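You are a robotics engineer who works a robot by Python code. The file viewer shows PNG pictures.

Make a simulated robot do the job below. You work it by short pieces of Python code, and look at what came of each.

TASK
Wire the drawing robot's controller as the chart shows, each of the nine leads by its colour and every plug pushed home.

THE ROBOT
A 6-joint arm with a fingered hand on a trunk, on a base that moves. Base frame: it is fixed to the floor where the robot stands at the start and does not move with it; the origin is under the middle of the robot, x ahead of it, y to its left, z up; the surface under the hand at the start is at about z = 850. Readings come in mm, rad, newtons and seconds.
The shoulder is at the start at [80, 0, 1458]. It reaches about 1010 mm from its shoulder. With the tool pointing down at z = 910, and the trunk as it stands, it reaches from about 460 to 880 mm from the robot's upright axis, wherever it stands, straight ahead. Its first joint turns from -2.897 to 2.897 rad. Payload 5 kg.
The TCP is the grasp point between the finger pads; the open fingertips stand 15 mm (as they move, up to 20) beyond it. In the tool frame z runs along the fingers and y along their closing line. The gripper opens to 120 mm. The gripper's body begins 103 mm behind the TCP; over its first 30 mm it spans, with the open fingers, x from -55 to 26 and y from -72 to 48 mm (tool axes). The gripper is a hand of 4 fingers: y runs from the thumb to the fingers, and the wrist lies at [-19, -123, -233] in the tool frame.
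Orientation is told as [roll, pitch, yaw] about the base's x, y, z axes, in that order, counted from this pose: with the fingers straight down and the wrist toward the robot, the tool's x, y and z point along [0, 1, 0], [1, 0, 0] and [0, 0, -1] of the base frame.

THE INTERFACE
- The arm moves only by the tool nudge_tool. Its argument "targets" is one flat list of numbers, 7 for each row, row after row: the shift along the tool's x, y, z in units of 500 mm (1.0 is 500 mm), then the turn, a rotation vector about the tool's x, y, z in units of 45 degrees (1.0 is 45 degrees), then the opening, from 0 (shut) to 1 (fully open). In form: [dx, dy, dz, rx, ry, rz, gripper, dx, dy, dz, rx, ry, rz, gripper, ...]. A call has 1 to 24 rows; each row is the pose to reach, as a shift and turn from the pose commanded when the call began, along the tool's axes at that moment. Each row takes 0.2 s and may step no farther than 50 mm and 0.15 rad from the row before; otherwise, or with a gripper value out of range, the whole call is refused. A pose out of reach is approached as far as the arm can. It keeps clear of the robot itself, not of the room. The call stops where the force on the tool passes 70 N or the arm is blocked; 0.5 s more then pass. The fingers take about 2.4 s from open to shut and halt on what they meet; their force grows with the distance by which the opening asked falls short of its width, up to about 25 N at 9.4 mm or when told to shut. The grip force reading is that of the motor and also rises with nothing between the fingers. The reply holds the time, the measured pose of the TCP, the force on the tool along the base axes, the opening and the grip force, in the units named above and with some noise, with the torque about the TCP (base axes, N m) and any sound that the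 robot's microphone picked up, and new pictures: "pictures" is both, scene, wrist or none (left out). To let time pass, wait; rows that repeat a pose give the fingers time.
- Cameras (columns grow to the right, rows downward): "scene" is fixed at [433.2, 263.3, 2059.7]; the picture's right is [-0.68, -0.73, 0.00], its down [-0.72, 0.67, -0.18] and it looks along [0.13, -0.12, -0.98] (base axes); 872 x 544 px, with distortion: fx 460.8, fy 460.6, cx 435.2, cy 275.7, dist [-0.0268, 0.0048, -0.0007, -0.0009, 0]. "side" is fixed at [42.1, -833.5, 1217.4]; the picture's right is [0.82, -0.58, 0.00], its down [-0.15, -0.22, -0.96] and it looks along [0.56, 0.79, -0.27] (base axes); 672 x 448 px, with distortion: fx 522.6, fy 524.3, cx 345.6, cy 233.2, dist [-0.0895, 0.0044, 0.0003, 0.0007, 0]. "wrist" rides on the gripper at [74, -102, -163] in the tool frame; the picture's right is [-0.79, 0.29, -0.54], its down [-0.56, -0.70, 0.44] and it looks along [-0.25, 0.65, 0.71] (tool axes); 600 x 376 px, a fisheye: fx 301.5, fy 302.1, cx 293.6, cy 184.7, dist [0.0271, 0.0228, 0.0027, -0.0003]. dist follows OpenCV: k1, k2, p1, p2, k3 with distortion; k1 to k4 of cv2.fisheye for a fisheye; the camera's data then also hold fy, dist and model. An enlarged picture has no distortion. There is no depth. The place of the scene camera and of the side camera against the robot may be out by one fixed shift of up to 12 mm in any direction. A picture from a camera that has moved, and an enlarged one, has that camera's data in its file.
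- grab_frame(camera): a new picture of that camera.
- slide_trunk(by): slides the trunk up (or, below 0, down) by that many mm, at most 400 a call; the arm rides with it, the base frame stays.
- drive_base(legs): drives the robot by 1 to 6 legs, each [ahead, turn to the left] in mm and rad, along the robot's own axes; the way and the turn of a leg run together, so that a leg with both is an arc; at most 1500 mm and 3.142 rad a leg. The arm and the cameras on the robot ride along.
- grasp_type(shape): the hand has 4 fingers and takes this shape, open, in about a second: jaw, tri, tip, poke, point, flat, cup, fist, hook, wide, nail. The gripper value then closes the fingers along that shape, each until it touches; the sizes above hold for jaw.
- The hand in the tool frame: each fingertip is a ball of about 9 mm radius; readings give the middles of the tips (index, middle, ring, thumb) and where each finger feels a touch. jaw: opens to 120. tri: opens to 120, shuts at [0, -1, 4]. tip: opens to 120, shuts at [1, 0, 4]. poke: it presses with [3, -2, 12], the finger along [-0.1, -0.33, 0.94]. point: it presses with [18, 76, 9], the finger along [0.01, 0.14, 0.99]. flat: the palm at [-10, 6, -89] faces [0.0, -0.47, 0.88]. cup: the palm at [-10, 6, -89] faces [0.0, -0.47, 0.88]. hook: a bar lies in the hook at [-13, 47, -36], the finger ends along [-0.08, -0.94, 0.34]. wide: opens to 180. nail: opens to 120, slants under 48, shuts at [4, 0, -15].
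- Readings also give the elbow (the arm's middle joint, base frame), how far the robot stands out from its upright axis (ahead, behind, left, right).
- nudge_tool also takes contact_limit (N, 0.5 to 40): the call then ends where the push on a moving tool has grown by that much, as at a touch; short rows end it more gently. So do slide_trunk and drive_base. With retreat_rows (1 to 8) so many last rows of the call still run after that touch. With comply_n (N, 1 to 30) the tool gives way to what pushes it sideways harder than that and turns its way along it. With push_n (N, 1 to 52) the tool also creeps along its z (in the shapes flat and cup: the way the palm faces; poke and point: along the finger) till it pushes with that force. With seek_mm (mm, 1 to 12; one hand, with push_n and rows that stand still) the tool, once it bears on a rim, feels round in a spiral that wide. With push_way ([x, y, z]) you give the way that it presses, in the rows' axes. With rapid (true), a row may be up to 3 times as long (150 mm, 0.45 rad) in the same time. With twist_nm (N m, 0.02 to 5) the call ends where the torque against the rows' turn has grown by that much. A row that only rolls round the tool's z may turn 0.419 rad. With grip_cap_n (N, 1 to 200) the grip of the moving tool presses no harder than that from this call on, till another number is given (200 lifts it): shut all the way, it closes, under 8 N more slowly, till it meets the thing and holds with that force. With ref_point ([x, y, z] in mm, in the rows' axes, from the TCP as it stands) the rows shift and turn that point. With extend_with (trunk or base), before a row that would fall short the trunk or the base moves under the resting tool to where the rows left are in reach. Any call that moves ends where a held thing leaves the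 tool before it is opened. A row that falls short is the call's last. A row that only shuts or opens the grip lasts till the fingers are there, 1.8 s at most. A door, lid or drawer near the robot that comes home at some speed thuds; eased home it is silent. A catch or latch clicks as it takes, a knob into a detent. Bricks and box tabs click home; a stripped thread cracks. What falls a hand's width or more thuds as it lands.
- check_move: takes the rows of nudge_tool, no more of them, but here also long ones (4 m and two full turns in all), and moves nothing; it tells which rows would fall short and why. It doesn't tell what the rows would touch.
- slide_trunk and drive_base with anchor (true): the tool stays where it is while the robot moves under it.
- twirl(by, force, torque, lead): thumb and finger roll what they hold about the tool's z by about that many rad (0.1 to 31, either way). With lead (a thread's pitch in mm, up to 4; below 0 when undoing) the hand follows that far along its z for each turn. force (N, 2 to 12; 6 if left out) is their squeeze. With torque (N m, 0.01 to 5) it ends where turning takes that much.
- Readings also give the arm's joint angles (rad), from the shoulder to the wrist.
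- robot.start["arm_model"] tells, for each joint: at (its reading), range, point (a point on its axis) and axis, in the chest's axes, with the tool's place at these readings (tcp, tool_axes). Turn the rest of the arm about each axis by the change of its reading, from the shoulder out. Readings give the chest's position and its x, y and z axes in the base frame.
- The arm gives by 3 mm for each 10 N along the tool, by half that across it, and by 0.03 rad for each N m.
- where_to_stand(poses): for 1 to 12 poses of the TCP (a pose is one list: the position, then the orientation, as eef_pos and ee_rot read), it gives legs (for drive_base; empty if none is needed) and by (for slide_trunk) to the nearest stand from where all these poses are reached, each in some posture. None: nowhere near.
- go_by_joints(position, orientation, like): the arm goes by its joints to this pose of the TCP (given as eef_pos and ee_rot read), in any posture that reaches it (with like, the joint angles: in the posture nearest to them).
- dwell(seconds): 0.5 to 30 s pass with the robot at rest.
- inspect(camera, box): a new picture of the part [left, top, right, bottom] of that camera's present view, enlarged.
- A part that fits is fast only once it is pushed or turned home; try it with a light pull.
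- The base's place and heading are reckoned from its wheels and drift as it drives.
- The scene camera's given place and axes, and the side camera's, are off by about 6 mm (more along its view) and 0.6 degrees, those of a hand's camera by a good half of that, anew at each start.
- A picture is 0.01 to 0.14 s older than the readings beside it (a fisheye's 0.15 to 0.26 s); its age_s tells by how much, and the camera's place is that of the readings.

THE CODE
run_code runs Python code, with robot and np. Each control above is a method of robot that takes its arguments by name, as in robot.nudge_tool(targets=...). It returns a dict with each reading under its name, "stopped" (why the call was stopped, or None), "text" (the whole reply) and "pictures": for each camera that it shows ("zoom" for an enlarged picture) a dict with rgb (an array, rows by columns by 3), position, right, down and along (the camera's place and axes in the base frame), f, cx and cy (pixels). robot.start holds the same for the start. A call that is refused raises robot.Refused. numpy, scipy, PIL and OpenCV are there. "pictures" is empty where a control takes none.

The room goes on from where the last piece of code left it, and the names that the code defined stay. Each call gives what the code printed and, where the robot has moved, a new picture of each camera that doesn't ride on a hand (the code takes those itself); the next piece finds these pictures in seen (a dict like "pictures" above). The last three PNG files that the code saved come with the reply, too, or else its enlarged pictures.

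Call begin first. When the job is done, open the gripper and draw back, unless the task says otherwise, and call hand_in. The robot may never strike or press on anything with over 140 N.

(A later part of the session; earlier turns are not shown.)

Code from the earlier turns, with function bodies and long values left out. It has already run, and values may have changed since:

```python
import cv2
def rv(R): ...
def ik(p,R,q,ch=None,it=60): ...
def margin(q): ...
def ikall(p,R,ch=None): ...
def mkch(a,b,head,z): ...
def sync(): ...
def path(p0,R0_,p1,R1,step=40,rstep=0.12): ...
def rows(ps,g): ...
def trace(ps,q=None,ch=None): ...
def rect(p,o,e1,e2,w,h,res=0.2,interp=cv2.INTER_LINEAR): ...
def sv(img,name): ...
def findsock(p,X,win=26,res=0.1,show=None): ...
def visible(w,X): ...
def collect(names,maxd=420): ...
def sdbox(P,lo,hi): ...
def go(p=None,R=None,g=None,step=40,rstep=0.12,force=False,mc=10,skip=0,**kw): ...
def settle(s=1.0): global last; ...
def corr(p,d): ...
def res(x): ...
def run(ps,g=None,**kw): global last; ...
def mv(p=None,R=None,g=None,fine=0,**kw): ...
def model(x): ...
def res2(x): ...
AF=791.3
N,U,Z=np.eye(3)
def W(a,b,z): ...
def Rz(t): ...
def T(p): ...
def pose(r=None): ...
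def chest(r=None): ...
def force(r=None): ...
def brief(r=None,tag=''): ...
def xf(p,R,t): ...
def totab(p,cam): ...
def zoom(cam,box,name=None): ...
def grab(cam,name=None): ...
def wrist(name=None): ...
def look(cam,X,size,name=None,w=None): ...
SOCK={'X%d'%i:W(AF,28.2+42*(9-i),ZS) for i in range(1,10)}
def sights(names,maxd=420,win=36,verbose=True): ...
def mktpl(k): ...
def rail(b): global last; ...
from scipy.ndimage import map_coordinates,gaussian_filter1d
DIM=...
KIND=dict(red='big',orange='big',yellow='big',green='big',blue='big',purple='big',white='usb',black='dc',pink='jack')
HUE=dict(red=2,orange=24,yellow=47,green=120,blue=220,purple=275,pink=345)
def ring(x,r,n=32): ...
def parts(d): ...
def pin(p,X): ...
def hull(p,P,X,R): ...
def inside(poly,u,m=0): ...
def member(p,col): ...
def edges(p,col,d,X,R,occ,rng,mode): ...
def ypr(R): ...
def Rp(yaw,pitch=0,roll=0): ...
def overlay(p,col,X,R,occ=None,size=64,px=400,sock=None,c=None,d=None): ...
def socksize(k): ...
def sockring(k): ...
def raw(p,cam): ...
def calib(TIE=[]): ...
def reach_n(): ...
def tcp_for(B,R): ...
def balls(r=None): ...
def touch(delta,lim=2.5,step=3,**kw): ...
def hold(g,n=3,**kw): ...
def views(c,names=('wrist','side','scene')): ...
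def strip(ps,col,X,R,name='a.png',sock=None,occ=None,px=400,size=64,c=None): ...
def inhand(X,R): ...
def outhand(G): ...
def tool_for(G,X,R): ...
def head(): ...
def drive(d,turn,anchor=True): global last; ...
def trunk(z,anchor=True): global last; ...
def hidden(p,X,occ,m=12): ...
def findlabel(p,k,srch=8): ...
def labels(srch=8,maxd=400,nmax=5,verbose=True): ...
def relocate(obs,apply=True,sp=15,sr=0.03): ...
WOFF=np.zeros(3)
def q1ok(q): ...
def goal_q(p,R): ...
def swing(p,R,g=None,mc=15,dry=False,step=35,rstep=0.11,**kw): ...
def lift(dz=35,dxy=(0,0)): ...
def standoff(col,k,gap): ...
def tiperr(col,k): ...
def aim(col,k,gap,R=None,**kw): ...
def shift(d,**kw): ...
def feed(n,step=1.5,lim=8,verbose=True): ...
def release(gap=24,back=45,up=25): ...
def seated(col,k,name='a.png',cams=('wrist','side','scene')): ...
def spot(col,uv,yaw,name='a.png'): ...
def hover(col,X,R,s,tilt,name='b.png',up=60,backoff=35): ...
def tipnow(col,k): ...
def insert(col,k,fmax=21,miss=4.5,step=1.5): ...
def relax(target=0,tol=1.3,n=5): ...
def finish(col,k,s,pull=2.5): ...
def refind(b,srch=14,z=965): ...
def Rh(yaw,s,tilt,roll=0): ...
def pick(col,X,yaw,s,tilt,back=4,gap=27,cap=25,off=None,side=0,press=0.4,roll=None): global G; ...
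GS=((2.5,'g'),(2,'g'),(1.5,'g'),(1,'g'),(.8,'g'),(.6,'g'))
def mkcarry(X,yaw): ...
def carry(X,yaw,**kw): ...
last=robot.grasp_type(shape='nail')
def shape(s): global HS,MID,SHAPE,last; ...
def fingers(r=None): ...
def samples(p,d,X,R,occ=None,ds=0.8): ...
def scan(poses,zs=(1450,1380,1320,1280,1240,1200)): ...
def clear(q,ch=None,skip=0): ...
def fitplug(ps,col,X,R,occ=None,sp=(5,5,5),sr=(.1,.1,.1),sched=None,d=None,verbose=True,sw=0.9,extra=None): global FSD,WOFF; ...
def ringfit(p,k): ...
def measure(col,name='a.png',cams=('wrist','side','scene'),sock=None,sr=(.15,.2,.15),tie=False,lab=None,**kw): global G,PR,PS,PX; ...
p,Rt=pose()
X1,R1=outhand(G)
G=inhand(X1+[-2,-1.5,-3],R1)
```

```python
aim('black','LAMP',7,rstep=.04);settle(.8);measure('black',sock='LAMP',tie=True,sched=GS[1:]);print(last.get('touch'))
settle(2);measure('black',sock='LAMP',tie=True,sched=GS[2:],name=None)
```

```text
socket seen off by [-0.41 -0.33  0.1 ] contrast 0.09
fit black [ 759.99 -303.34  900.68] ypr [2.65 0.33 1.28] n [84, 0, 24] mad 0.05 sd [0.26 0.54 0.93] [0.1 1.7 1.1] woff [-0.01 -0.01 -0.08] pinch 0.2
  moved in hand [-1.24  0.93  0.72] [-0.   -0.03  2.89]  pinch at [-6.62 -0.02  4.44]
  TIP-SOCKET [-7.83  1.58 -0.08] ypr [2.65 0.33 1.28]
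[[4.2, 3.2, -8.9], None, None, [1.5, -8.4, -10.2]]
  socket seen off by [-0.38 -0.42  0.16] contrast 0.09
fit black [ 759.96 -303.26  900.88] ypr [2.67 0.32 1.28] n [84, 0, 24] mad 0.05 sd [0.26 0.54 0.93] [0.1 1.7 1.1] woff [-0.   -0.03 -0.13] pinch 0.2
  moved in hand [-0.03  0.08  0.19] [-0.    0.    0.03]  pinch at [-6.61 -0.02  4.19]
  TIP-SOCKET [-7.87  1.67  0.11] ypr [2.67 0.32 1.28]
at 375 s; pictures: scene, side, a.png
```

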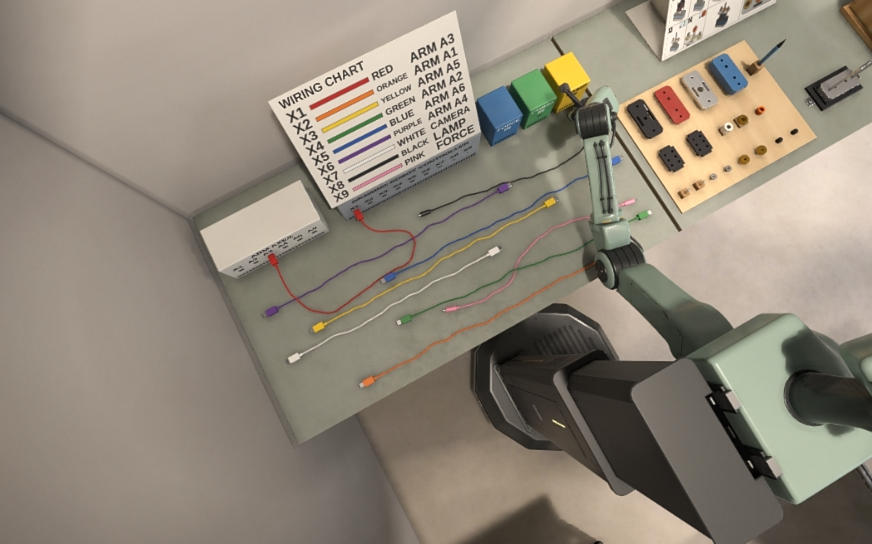

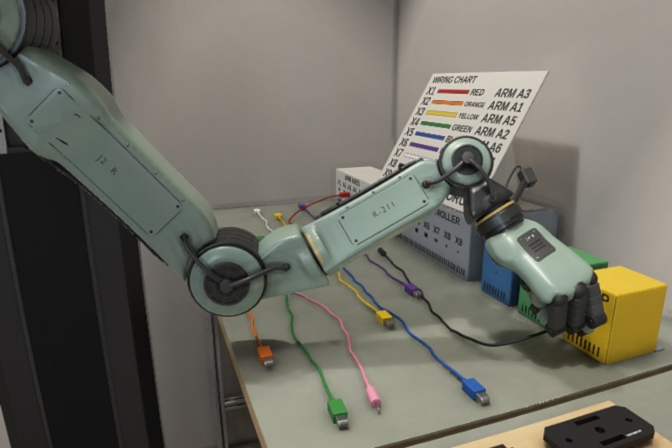

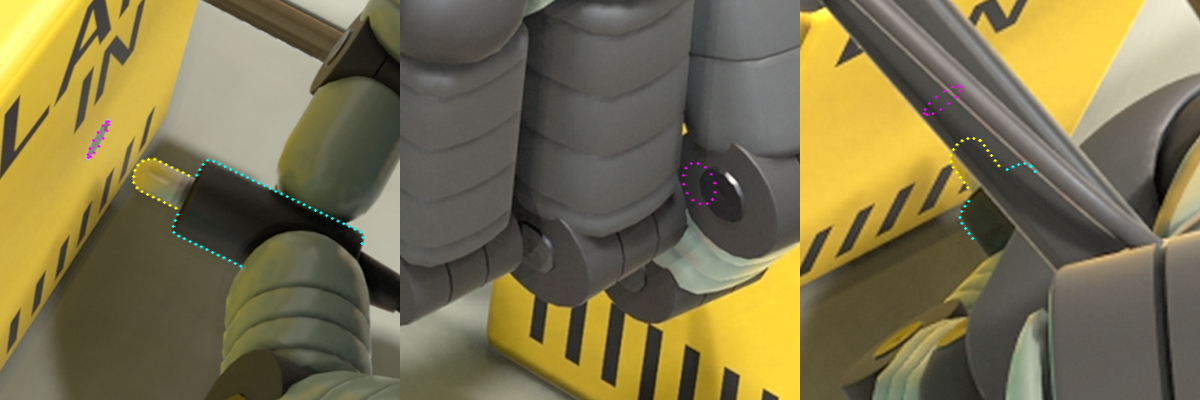

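```python
ok=insert('black','LAMP',miss=4,step=1.3);brief()
w=look('wrist',SOCK['LAMP']+[-12,0,0],70,'a.png')
```

```text
-5.7(0.3,1.9)F1,-0,-0 -4.7(1.9,-0.6)F-0,-0,-0 -2.7(1.5,0.1)F0,0,-0 -1.1(1.6,0.2)F0,-0,-0 -0.6(-0.6,-0.4)F0,-0,-1 1.6(-0.9,0.0)F-2,-1,-0 1.6(-2.9,1.0)F-2,-1,-0 2.6(-2.9,0.6)F-3,-1,-0 2.9(-1.3,0.6)F-3,-1,0 3.1(-1.2,0.1)F-4,-1,1 3.1(-1.1,0.2)F-5,-2,0 5.5(-1.9,-0.1)F-9,-1,1 5.6(-1.9,-0.1)F-11,-2,0 7.1(-1.5,-0.0)F-12,-1,-0 7.3(-1.5,0.1)F-12,-1,-0 10.8(-1.2,0.9)F-13,1,-0 10.7(-1.4,0.2)F-13,-0,0 10.8(-1.5,0.3)F-14,-0,0 12.5(0.0,1.7)F-14,0,0 13.8(-1.3,1.5)F-16,2,0 15.9(-1.3,0.9)F-15,1,0 16.0(-1.4,0.8)F-15,2,1 17.4(-1.1,0.7)F-17,2,0 18.9(-1.0,0.5)F-16,2,2 19.2(-1.2,0.6)F-18,3,2 18.6(-1.4,0.5)F-23,2,2
NO SNAP [[2.9, 4.0, -8.5], None, None, [0.6, -9.4, -10.0]]
 t=394 p [ 780.74 -309.59  890.2 ] F [-22.55   1.99   1.95] gap 3.6 gf 20.2 q [-1.37  0.66  1.35 -0.49 -1.49  1.28]
at 395 s; pictures: scene, side, a.png
```

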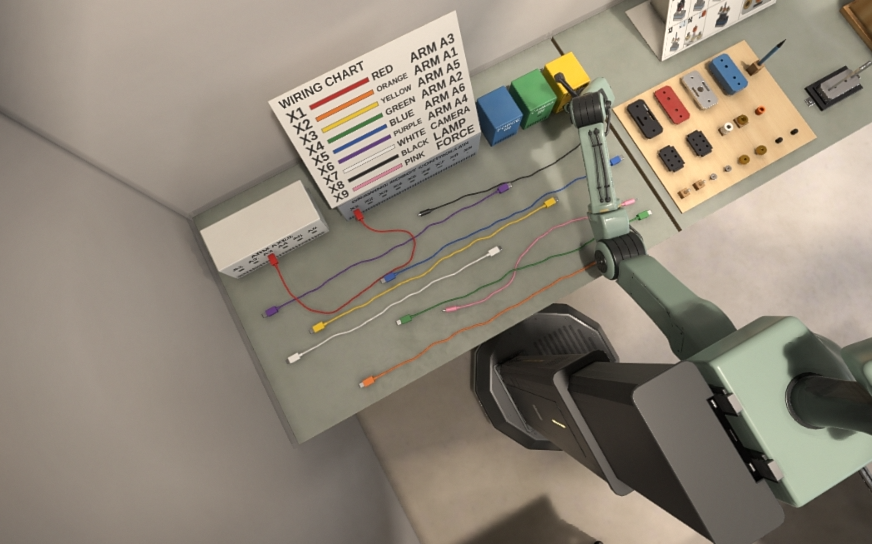

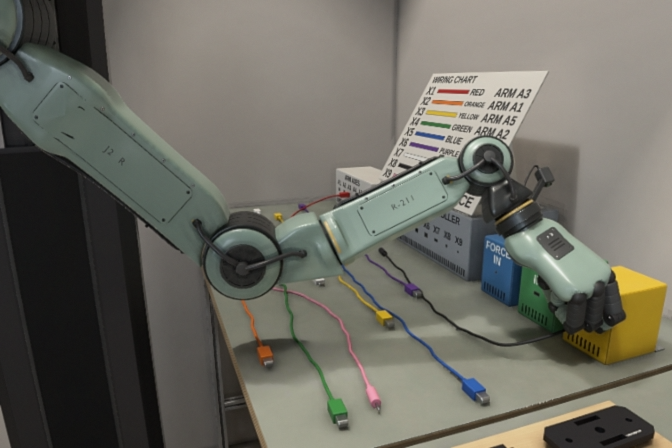

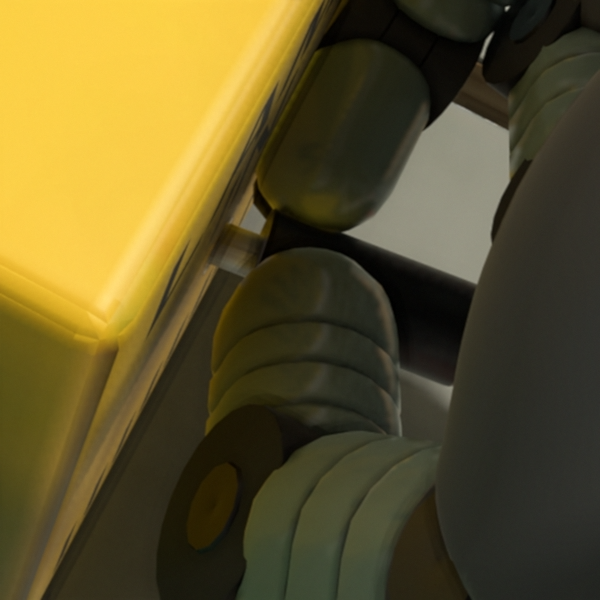

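```python
relax(-2,1.5);brief()
G=inhand(standoff('black','LAMP',-4),Rp(0))
measure('black',sock='LAMP',sched=GS,cams=('wrist','scene','side'),sr=(.1,.15,.15))
look('side',PX,120,'b.png');look('wrist',PX,60,'c.png')
```

```text
relax -2 [ 780.2  -309.11  891.2 ] [-0.31 -0.41  0.67]
 t=398 p [ 780.2  -309.11  891.2 ] F [-0.31 -0.41  0.67] gap 3.2 gf 19.5 q [-1.37  0.65  1.37 -0.48 -1.5   1.26] 
fit black [ 772.42 -304.51  899.99] ypr [-5.26 -0.71 -0.03] n [47, 0, 3] mad 0.21 sd [0.93 1.06 0.75] [0.1 2.5 1.5] woff [-0.24  0.04 -0.36] pinch -0.3
  moved in hand [ 0.62 -0.68 -0.91] [-0.    0.72 -5.26]  pinch at [ 6.36 -1.22  7.29]
  TIP-SOCKET [ 4.52 -2.83 -1.2 ] ypr [-5.26 -0.71 -0.03]
at 398 s; pictures: scene, side, a.png, b.png, c.png
```

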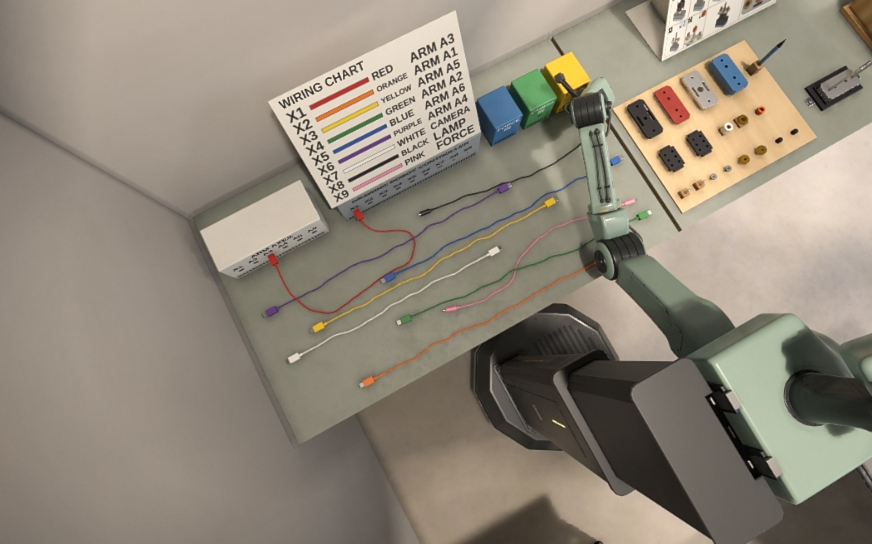

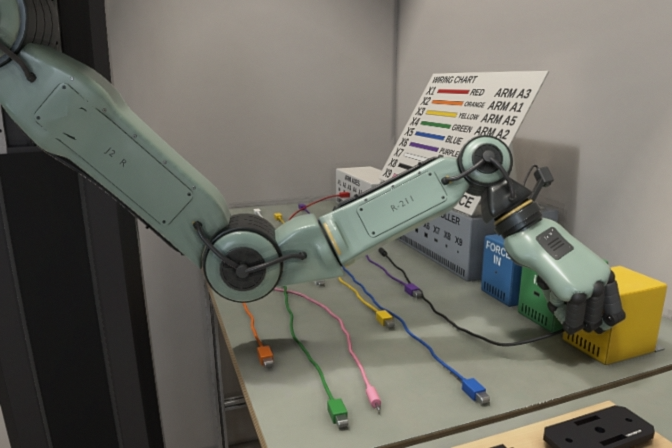

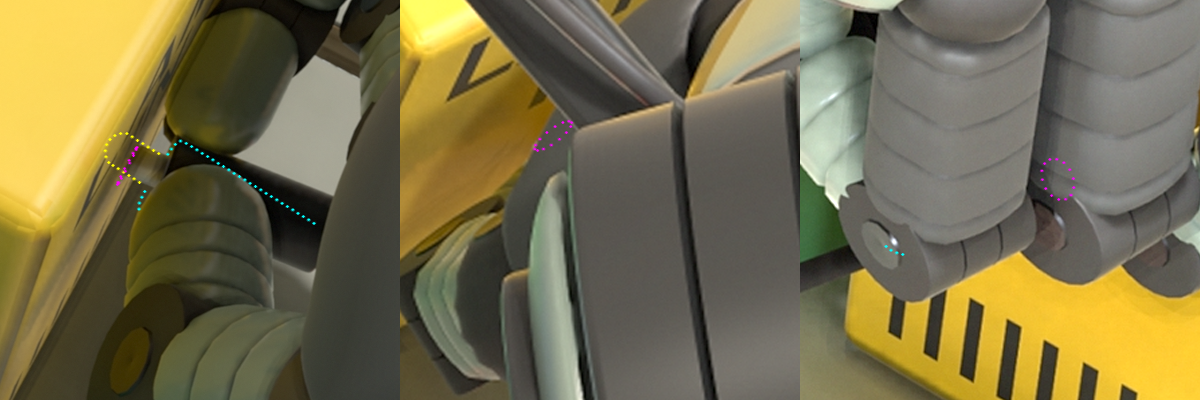

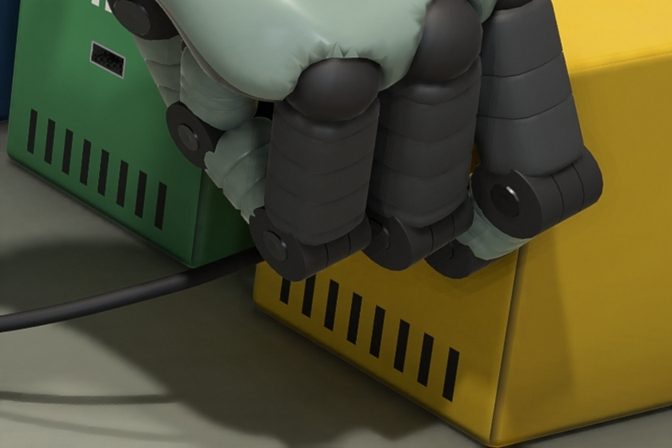

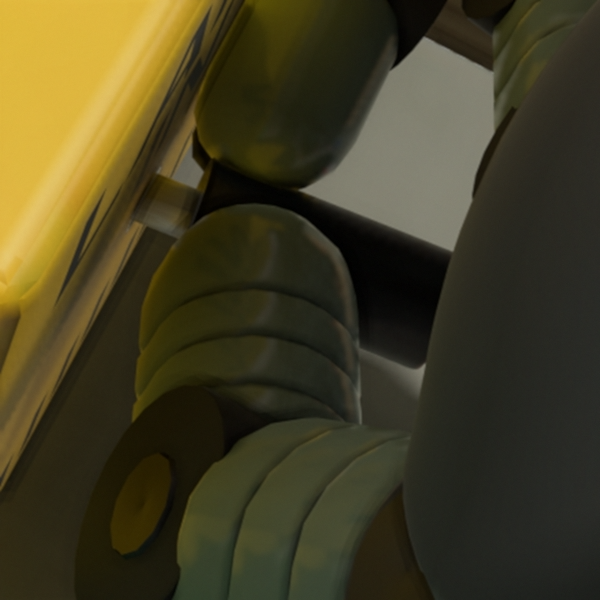

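```python
def bright(p,name):
    im=np.asarray(p['rgb']).astype(np.float32);sv(255*np.clip(im/np.percentile(im,90),0,1)**0.6,name)
hold(17/120,1);hold(17/120,2);brief();print(last.get('touch'))
sync();p,Rt=pose();go(p+[-14,0,0],Rt,step=3,force=True);settle(.5);brief();print(last.get('touch'))
bright(look('wrist',W(770,-304,900),70),'b.png')
go(p+[-29,0,-2],Rt,step=3,force=True);settle(.5);brief();print(last.get('touch'),*balls())
X=standoff('black','LAMP',-4.5);ps=views(X+[5,0,0]);occ=fingers()
off,B,c=ringfit(ps[0],'LAMP');print(off,c)
X2,R2=fitplug(ps,'black',X,Rp(0),occ,sp=(2,2,2),sr=(.1,.15,.15));strip(ps,'black',X2,R2,'a.png','LAMP',occ)
```

```text
t=400 p [ 780.72 -308.76  889.5 ] F [-0.65 -0.4   0.03] gap 17.8 gf 0.1 q [-1.37  0.65  1.37 -0.48 -1.49  1.26] 
None
 t=402 p [ 767.29 -308.22  891.2 ] F [ 0.23 -0.17 -0.22] gap 18.1 gf 0.1 q [-1.36  0.62  1.43 -0.48 -1.52  1.24] 
None
 t=404 p [ 752.07 -308.69  888.4 ] F [-0.44  0.   -0.17] gap 18.1 gf 0.0 q [-1.36  0.58  1.49 -0.47 -1.53  1.23] 
None [ 752.56 -326.8   903.56] [ 745.76 -291.9   905.44]
[-0.93 -0.09 -0.15] 0.062264115
fit black [ 772.59 -306.68  898.33] ypr [ 5.43  4.27 -0.2 ] n [101, 0, 70] mad 0.12 sd [0.38 0.5  0.87] [0.1 1.8 1.1] woff [-1.01 -0.22 -1.12]
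at 404 s; pictures: scene, side, b.png, a.png
```

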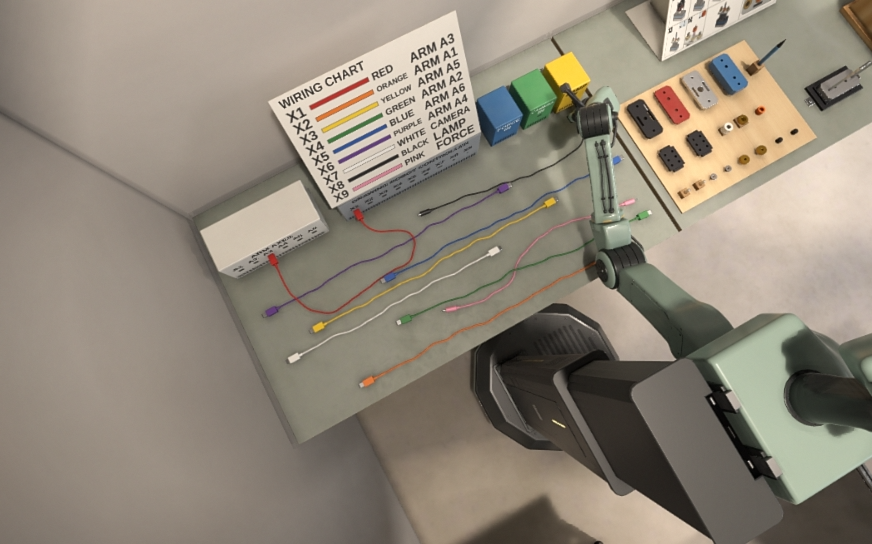

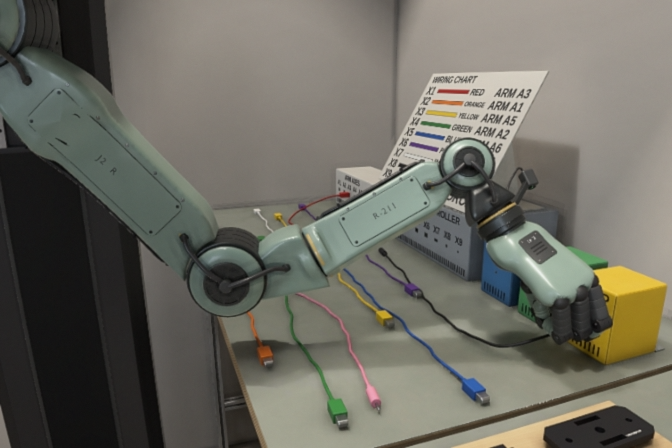

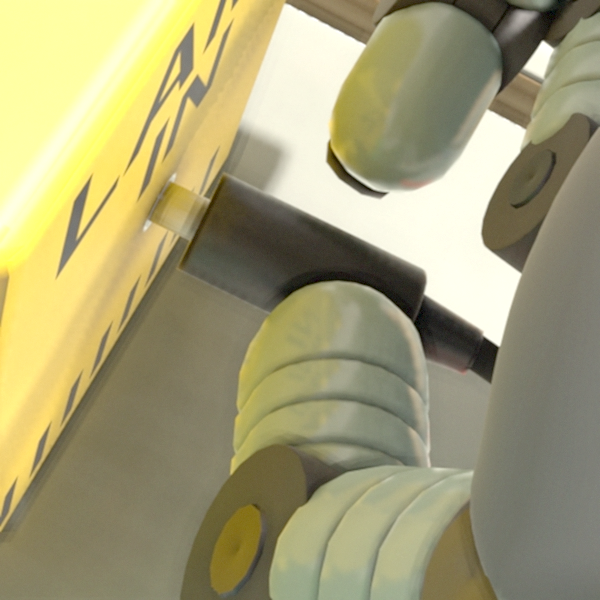

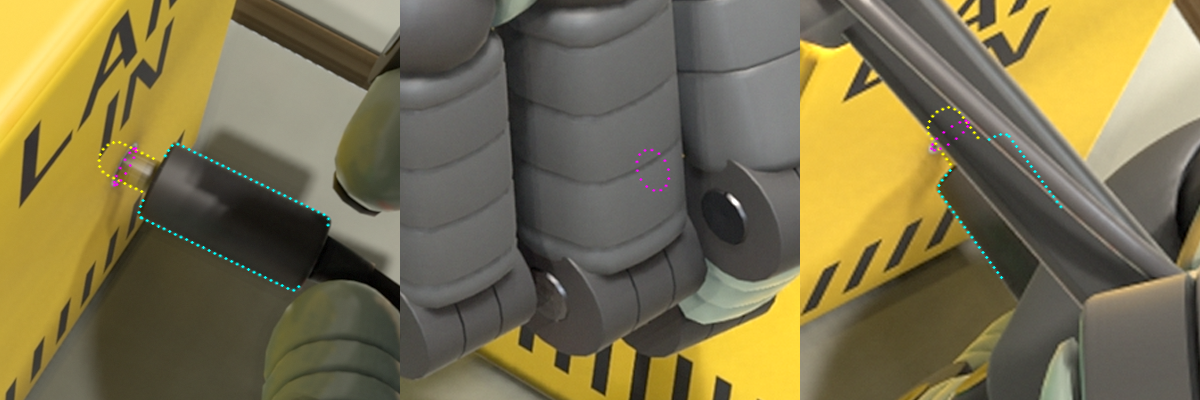

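```python
def center_balls(B,level=True):
    b1,b2=balls();p,Rt=pose();d=(b1-b2)/np.linalg.norm(b1-b2);t=np.array([0,np.sign(d[1]),0]);ax=np.cross(d,t);Rr=cv2.Rodrigues(ax/max(np.linalg.norm(ax),1e-9)*np.arcsin(np.linalg.norm(ax)))[0] if level else np.eye(3)
    mv(np.array(B)+Rr@(p-(b1+b2)/2),Rr@Rt,step=3,rstep=.04,force=True,fine=2);print('balls',*balls())
center_balls(W(747.5,-304.0,900.2))
hold(0.0,1,grip_cap_n=6);hold(0.0,3);brief();print(*balls(),last.get('touch'))
X=standoff('black','LAMP',-4.5);ps=views(X+[5,0,0]);occ=fingers()
X2,R2=fitplug(ps,'black',X,Rp(0),occ,sp=(2,2,2),sr=(.1,.15,.15));strip(ps,'black',X2,R2,'a.png','LAMP',occ);bright(ps[0],'b.png')
```

```text
balls [ 747.37 -322.62  900.77] [ 747.32 -287.01  900.81]
 t=410 p [ 749.86 -305.56  884.7 ] F [-1.05 -0.33  0.15] gap 0.0 gf 6.5 q [-1.42  0.61  1.41 -0.64 -1.59  1.43] 
[ 748.55 -314.02  899.51] [ 748.05 -292.58  900.64] [[4.8, 1.7, -11.6], None, None, [4.4, -4.1, -12.6]]
fit black [ 773.9  -304.84  897.51] ypr [ 0.27  4.9  -0.01] n [95, 0, 4] mad 0.08 sd [0.5  0.78 0.94] [0.1 2.7 1.8] woff [-0.5  -0.12 -1.05]
at 410 s; pictures: scene, side, a.png, b.png
```

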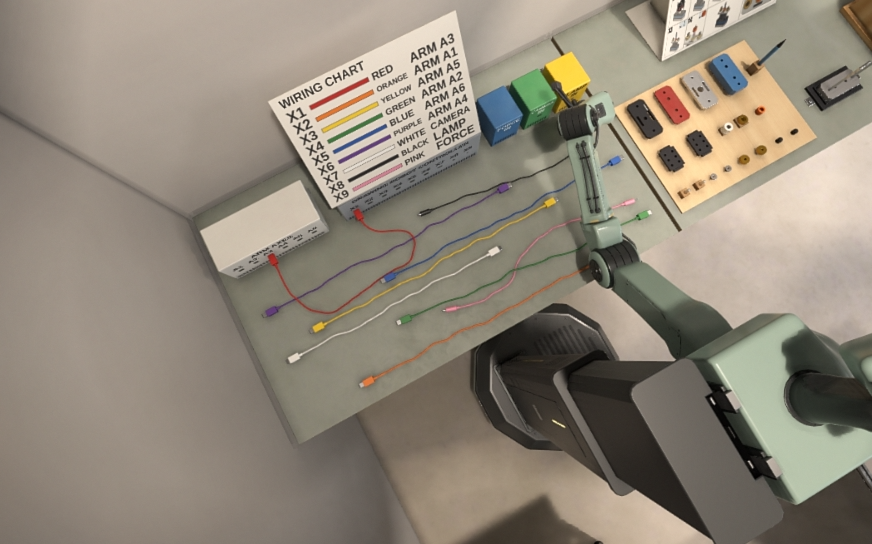

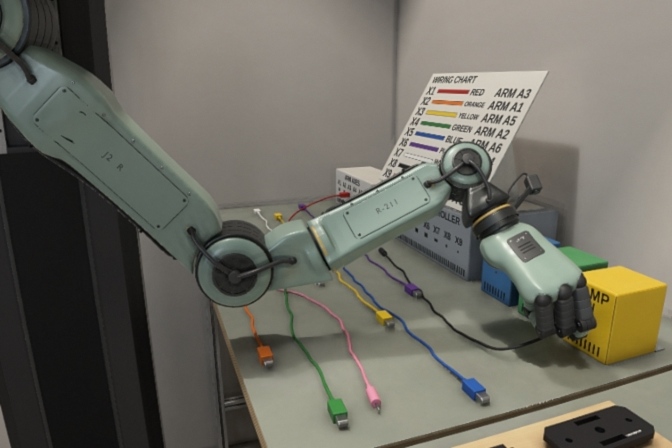

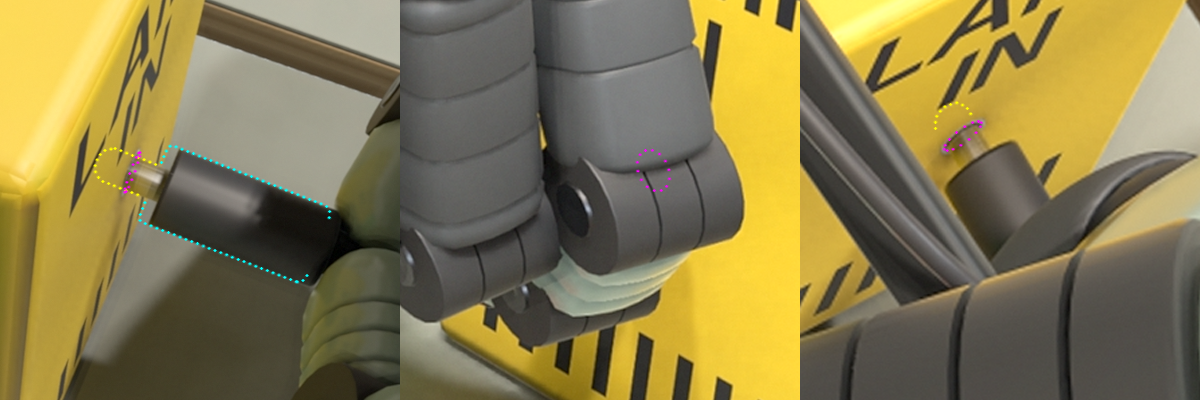

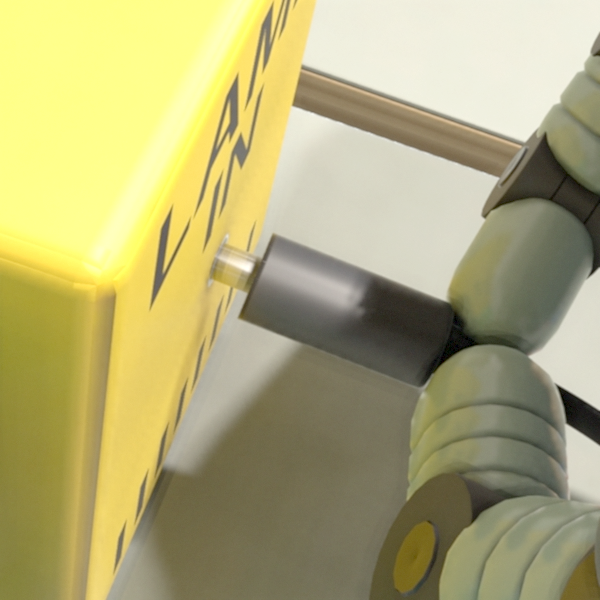

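```python
def shove(fmax=24,travel=11,step=1.3):
    a0=pose()[0][0];log=[];snap=False
    for i in range(30):
        f=force();lat=np.r_[0,np.clip(0.1*f[1:],-.4,.4)*(np.abs(f[1:])>1)]
        shift(lat+[step,0,0]);f=force();p=pose()[0];log.append('%.1f F%.0f,%.0f,%.0f'%(p[0]-a0,*f))
        if 'heard' in last['text']: snap=True;break
        if last['stopped'] or -f[0]>fmax or np.abs(f[1:]).max()>8 or p[0]-a0>travel: break
    print(' | '.join(log));print('snap' if snap else 'NO SNAP',last.get('touch'))
    if snap: shift([step,0,0]);print('  after',pose()[0][0]-a0,force())
    return snap
hold(0.0,3,grip_cap_n=25);ok=shove()
bright(look('wrist',W(772,-304,900),70),'a.png');bright(look('scene',W(772,-304,900),100),'b.png')
```

```text
0.6 F-6,-0,0 | 0.7 F-7,0,-0 | 0.9 F-10,-0,-0 | 1.3 F-12,-0,-0 | 0.9 F-14,-0,0 | 1.1 F-15,0,0 | 2.2 F-18,0,-1 | 2.5 F-22,-0,-0 | 2.7 F-24,-0,0
NO SNAP [[8.0, 2.1, -8.7], None, None, [5.2, -4.5, -10.8]]
at 418 s; pictures: scene, side, a.png, b.png
```

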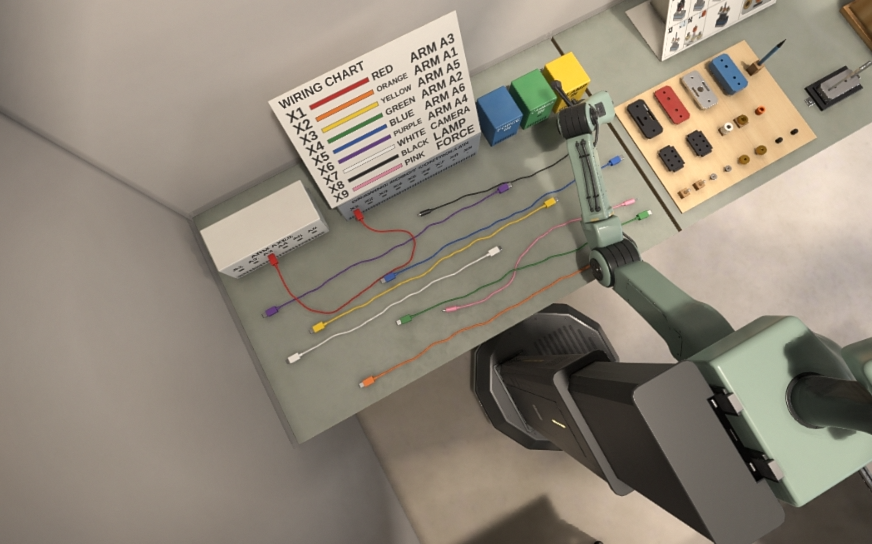

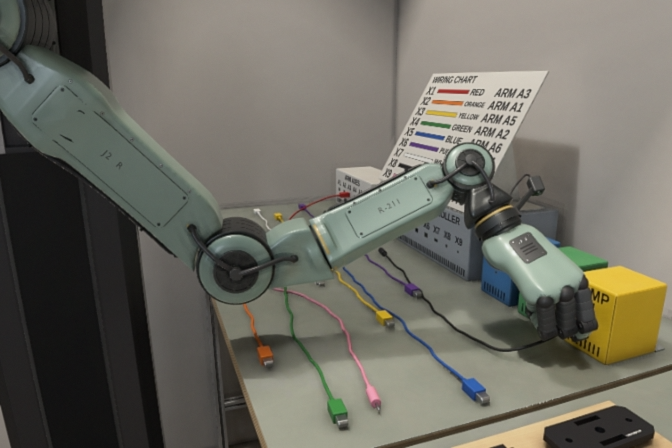

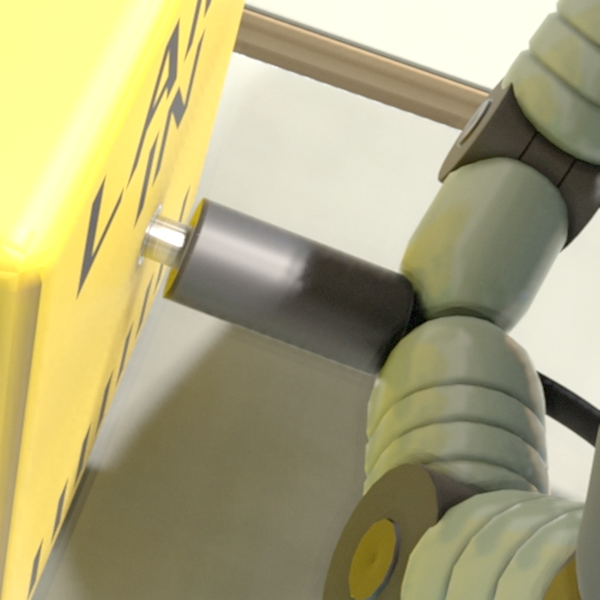

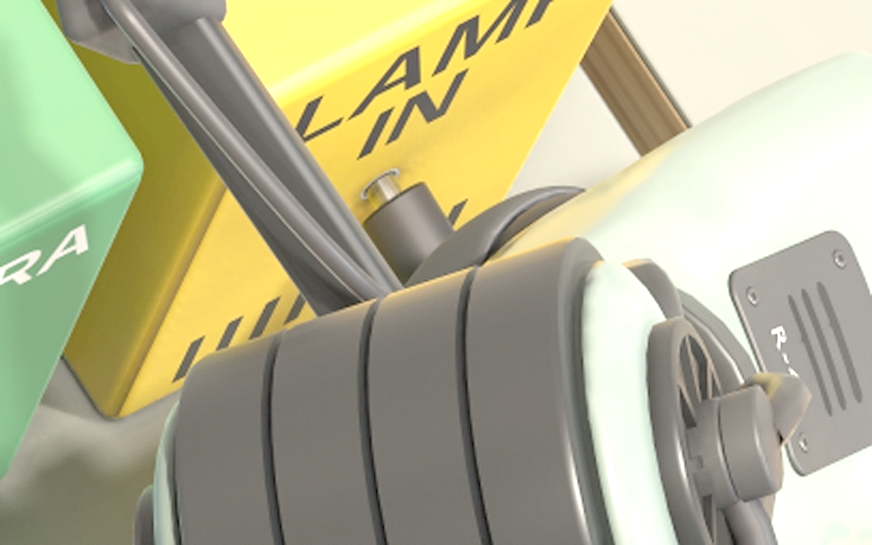

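```python
relax(-4,1.5);brief();print(*balls())
def insock(col,k,depth,pitch=0,yaw=0,name='a.png',cams=('wrist','side','scene'),occ=None):
    d=DIM[KIND[col]];R=Rp(yaw,pitch);X=SOCK[k]-R[:,0]*(d['L']/2+d['nl']-depth);ps=views(X+[5,0,0],cams)
    for p in ps:
        im=np.asarray(p['rgb']).astype(np.float32);p['rgb']=255*np.clip(im/np.percentile(im,92),0,1)**0.7
    X2,R2=fitplug(ps,col,X,R,fingers() if occ is None else occ,sp=(1.5,2,2),sr=(.1,.15,.15),sched=GS[1:]);strip(ps,col,X2,R2,name,k,None)
    t=(AF-X2[0])/R2[0,0];print('  at face',X2+R2[:,0]*t-SOCK[k],'exposed %.1f'%(t-d['L']/2));return X2,R2
X2,R2=insock('black','LAMP',4.5,6,0,occ=fingers()[:8])
```

```text
relax -4 [ 752.74 -306.22  883.4 ] [-4.67 -0.75 -0.13]
 t=419 p [ 752.74 -306.22  883.4 ] F [-4.67 -0.75 -0.13] gap 0.0 gf 24.9 q [-1.42  0.61  1.4  -0.64 -1.58  1.44] 
[ 752.23 -313.38  899.18] [ 748.42 -295.52  900.05]
fit black [ 773.96 -305.23  897.27] ypr [ 0.53  5.19 -0.05] n [99, 19, 62] mad 0.05 sd [0.17 0.15 0.22] [0.1 0.8 0.5] woff [-0.03 -0.17 -0.03] 
  at face [ 0.   -1.24 -2.05] exposed 3.4
at 419 s; pictures: scene, side, a.png
```

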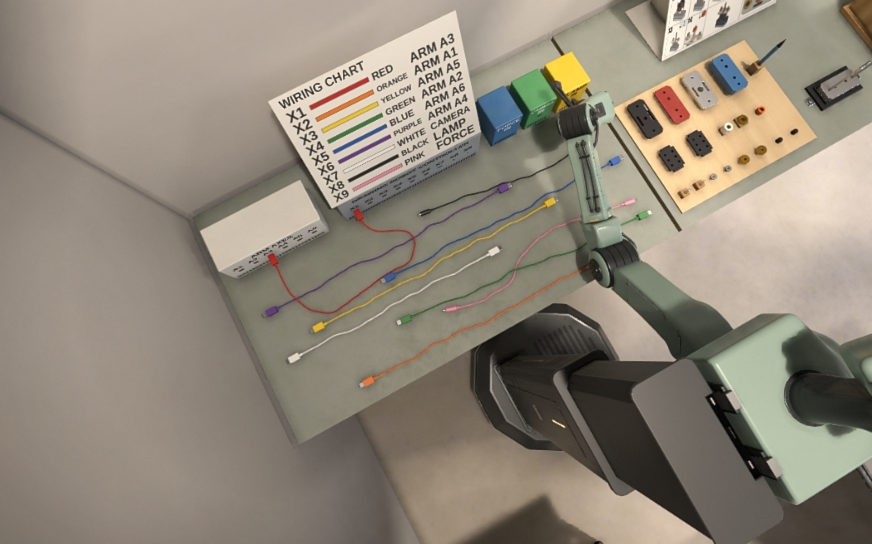

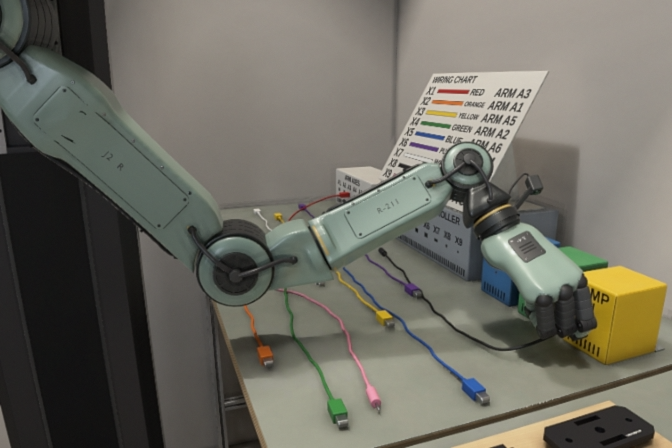

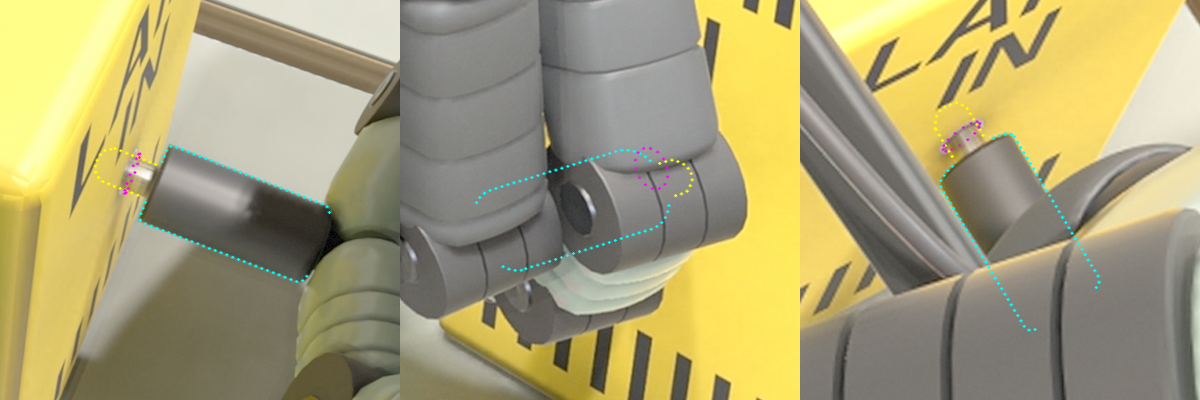

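```python
for i in range(3):
    shift([0,0.3,1.8]);print(pose()[0],force(),last['text'].count('heard'))
X2,R2=insock('black','LAMP',5,0,0,cams=('wrist','scene'),occ=fingers()[:8],name='b.png')
ok=shove(22)
bright(look('wrist',W(772,-304,900),70),'a.png')
```

```text
[ 751.04 -307.21  884.5 ] [-2.19 -0.66 -0.55] 0
[ 749.98 -305.63  886.1 ] [-4.83 -0.18 -2.38] 0
[ 750.92 -305.27  888.  ] [-4.15 -0.44 -2.64] 0
fit black [ 773.52 -304.76  899.55] ypr [ 2.1   3.28 -0.06] n [98, 63] mad 0.10 sd [0.36 0.51 0.88] [0.1 1.8 1.2] woff [-1.06 -0.07 -0.8 ] 
  at face [ 0.   -0.28 -0.33] exposed 3.8
  >> heard: snap
-0.0 F-7,-0,-3 | -0.1 F-10,0,-3 | 1.8 F-10,-0,-3 | 2.8 F-9,-0,-3
snap [[6.3, 1.9, -10.0], None, None, [5.3, -4.3, -9.7]]
  after 4.461473161164577 [-8.85 -0.26 -2.59]
at 425 s; pictures: scene, side, b.png, a.png
```

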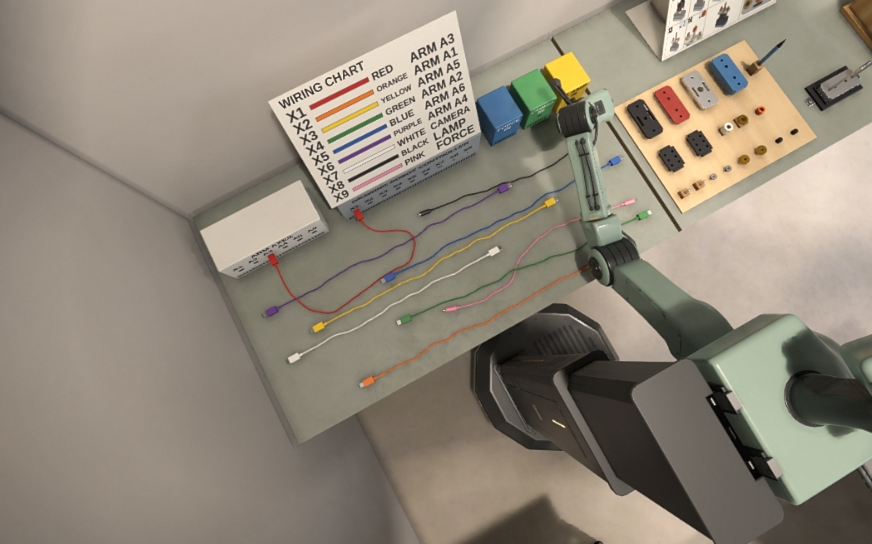

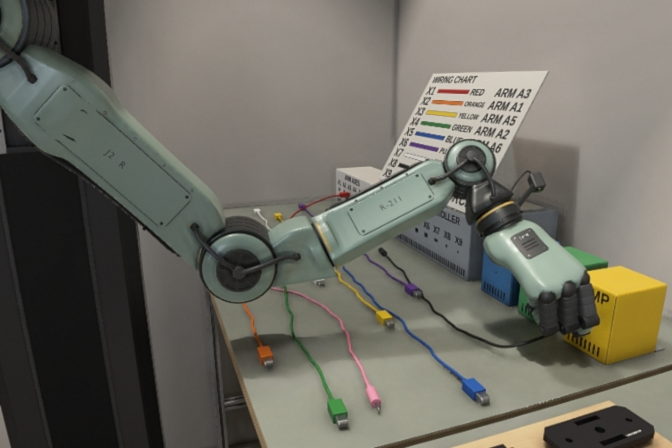

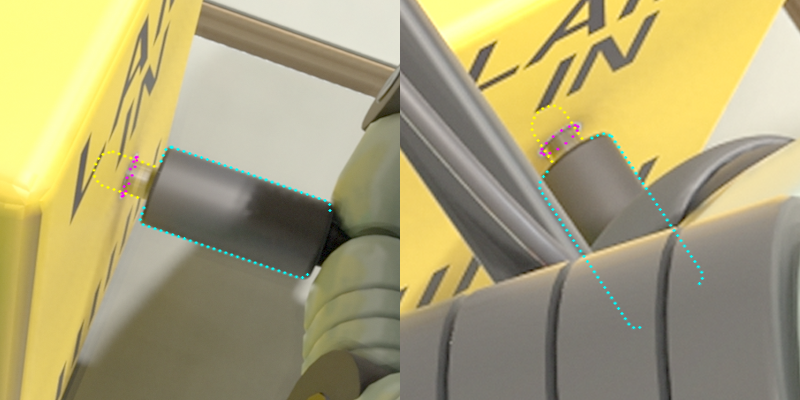

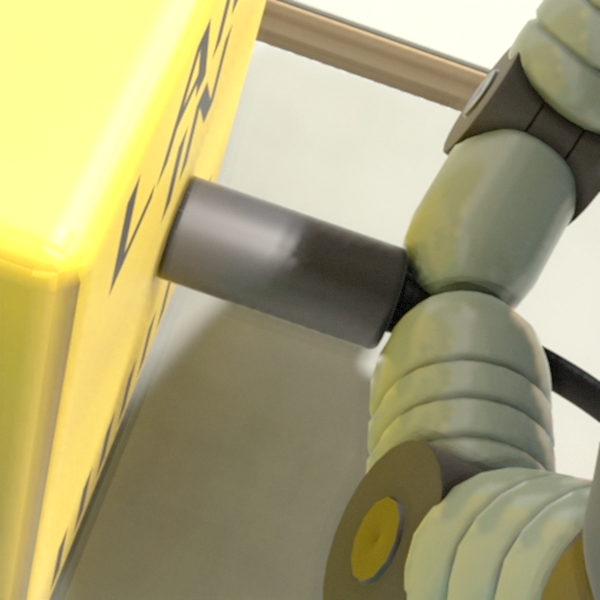

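```python
shift([1.3,0,-.5]);print(force())
relax();relax(2,1.0);relax(0,1.5);release(26)
mv(W(640,-230,990),Rh(10,1,35));settle(.5);seated('black','LAMP')
```

```text
[-11.39   0.23  -2.54]
   relax 0 [ 754.15 -305.31  886.8 ] [ 0.98 -0.54  0.24]
   relax 2 [ 753.64 -306.49  887.  ] [2.31 0.18 0.01]
   relax 0 [ 751.51 -306.66  886.5 ] [ 0.28 -0.59 -0.82]
 t=436 p [ 752.77 -304.45  887.4 ] F [-0.14  0.1  -0.14] gap 26.6 gf 0.0 q [-1.42  0.62  1.4  -0.64 -1.59  1.44] 
fit black [ 777.6  -303.77  900.14] ypr [-0.27  2.23  0.  ] n [83, 81, 89] mad 0.11 sd [0.13 0.06 0.06] [0.1 0.3 0.3] woff [ 0.37 -0.64  0.16] 
  SEAT black LAMP [ 0.3   0.06 -0.76]
at 440 s; pictures: scene, side, a.png
```

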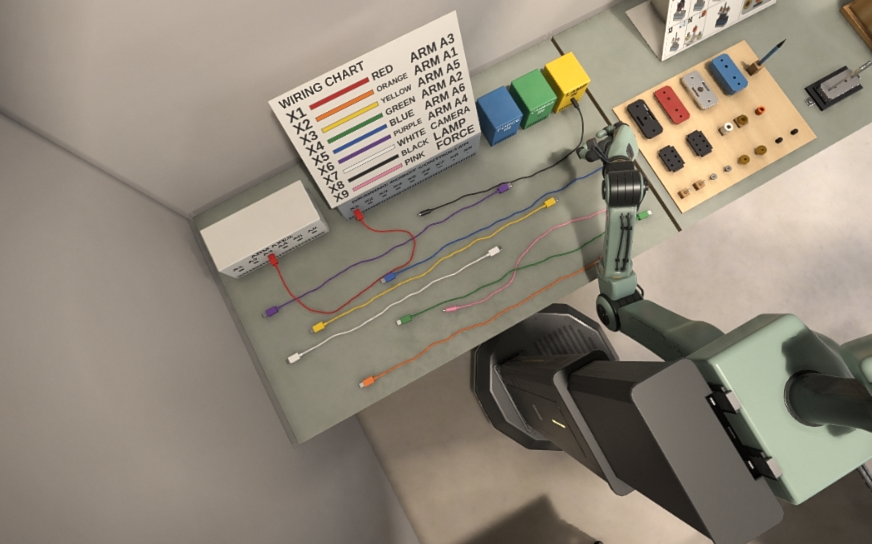

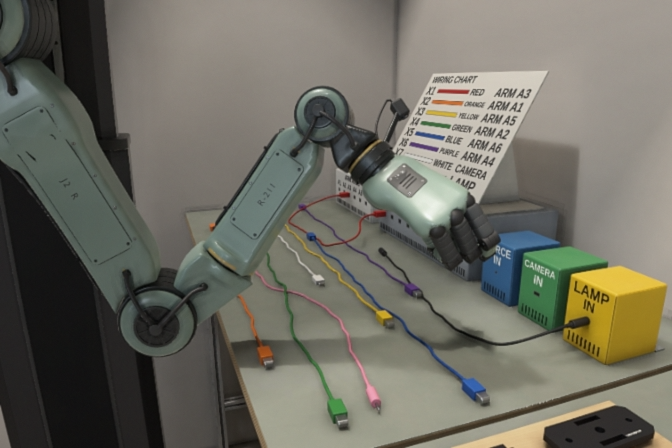

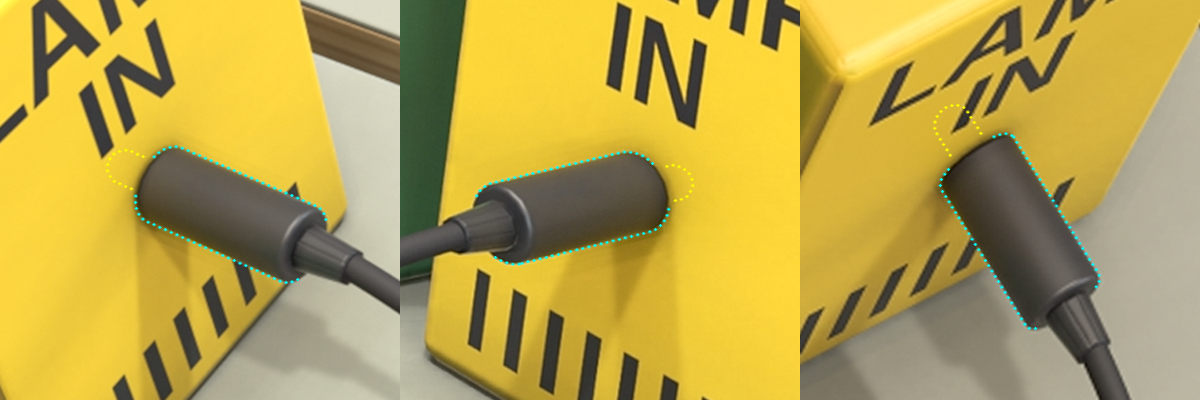

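```python
trunk(1380);shape('tip');COL='purple'
X,R=spot('purple',(504,188),-90)
X,R=hover('purple',X,R,-1,44)
```

```text
trunk 1379.1 tcp [ 636.55 -230.72  989.3 ] 
fit purple [668.37 -18.2  857.8 ] ypr [-89.64  -0.12   0.4 ] n [129] mad 0.08 sd [0.06 0.12 0.05] [0.5 0.5 0.3] woff [0. 0. 0.] 
Traceback (most recent call last):
  File "code72", line 4, in <module>
    X,R=hover('purple',X,R,-1,44)
        ~~~~~^^^^^^^^^^^^^^^^^^^^
  File "code43", line 9, in hover
    yaw=ypr(R)[0];Rt=Rh(yaw+SK,s,tilt);swing(tcp_for(X-Rp(yaw)[:,0]*backoff+[0,0,up],Rt),Rt,29/120);settle(.8);brief()
                                       ~~~~~^^^^^^^^^^^^^^^^^^^^^^^^^^^^^^^^^^^^^^^^^^^^^^^^^^^^^^^
  File "code35", line 21, in swing
    if not best: raise RuntimeError('no swing; goal q '+str(q1[JI]))
                 ^^^^^^^^^^^^^^^^^^^^^^^^^^^^^^^^^^^^^^^^^^^^^^^^^^^
RuntimeError: no swing; goal q [-2.07  0.41  1.51 -0.9  -1.54  0.1 ]
at 443 s; pictures: scene, side, a.png
```

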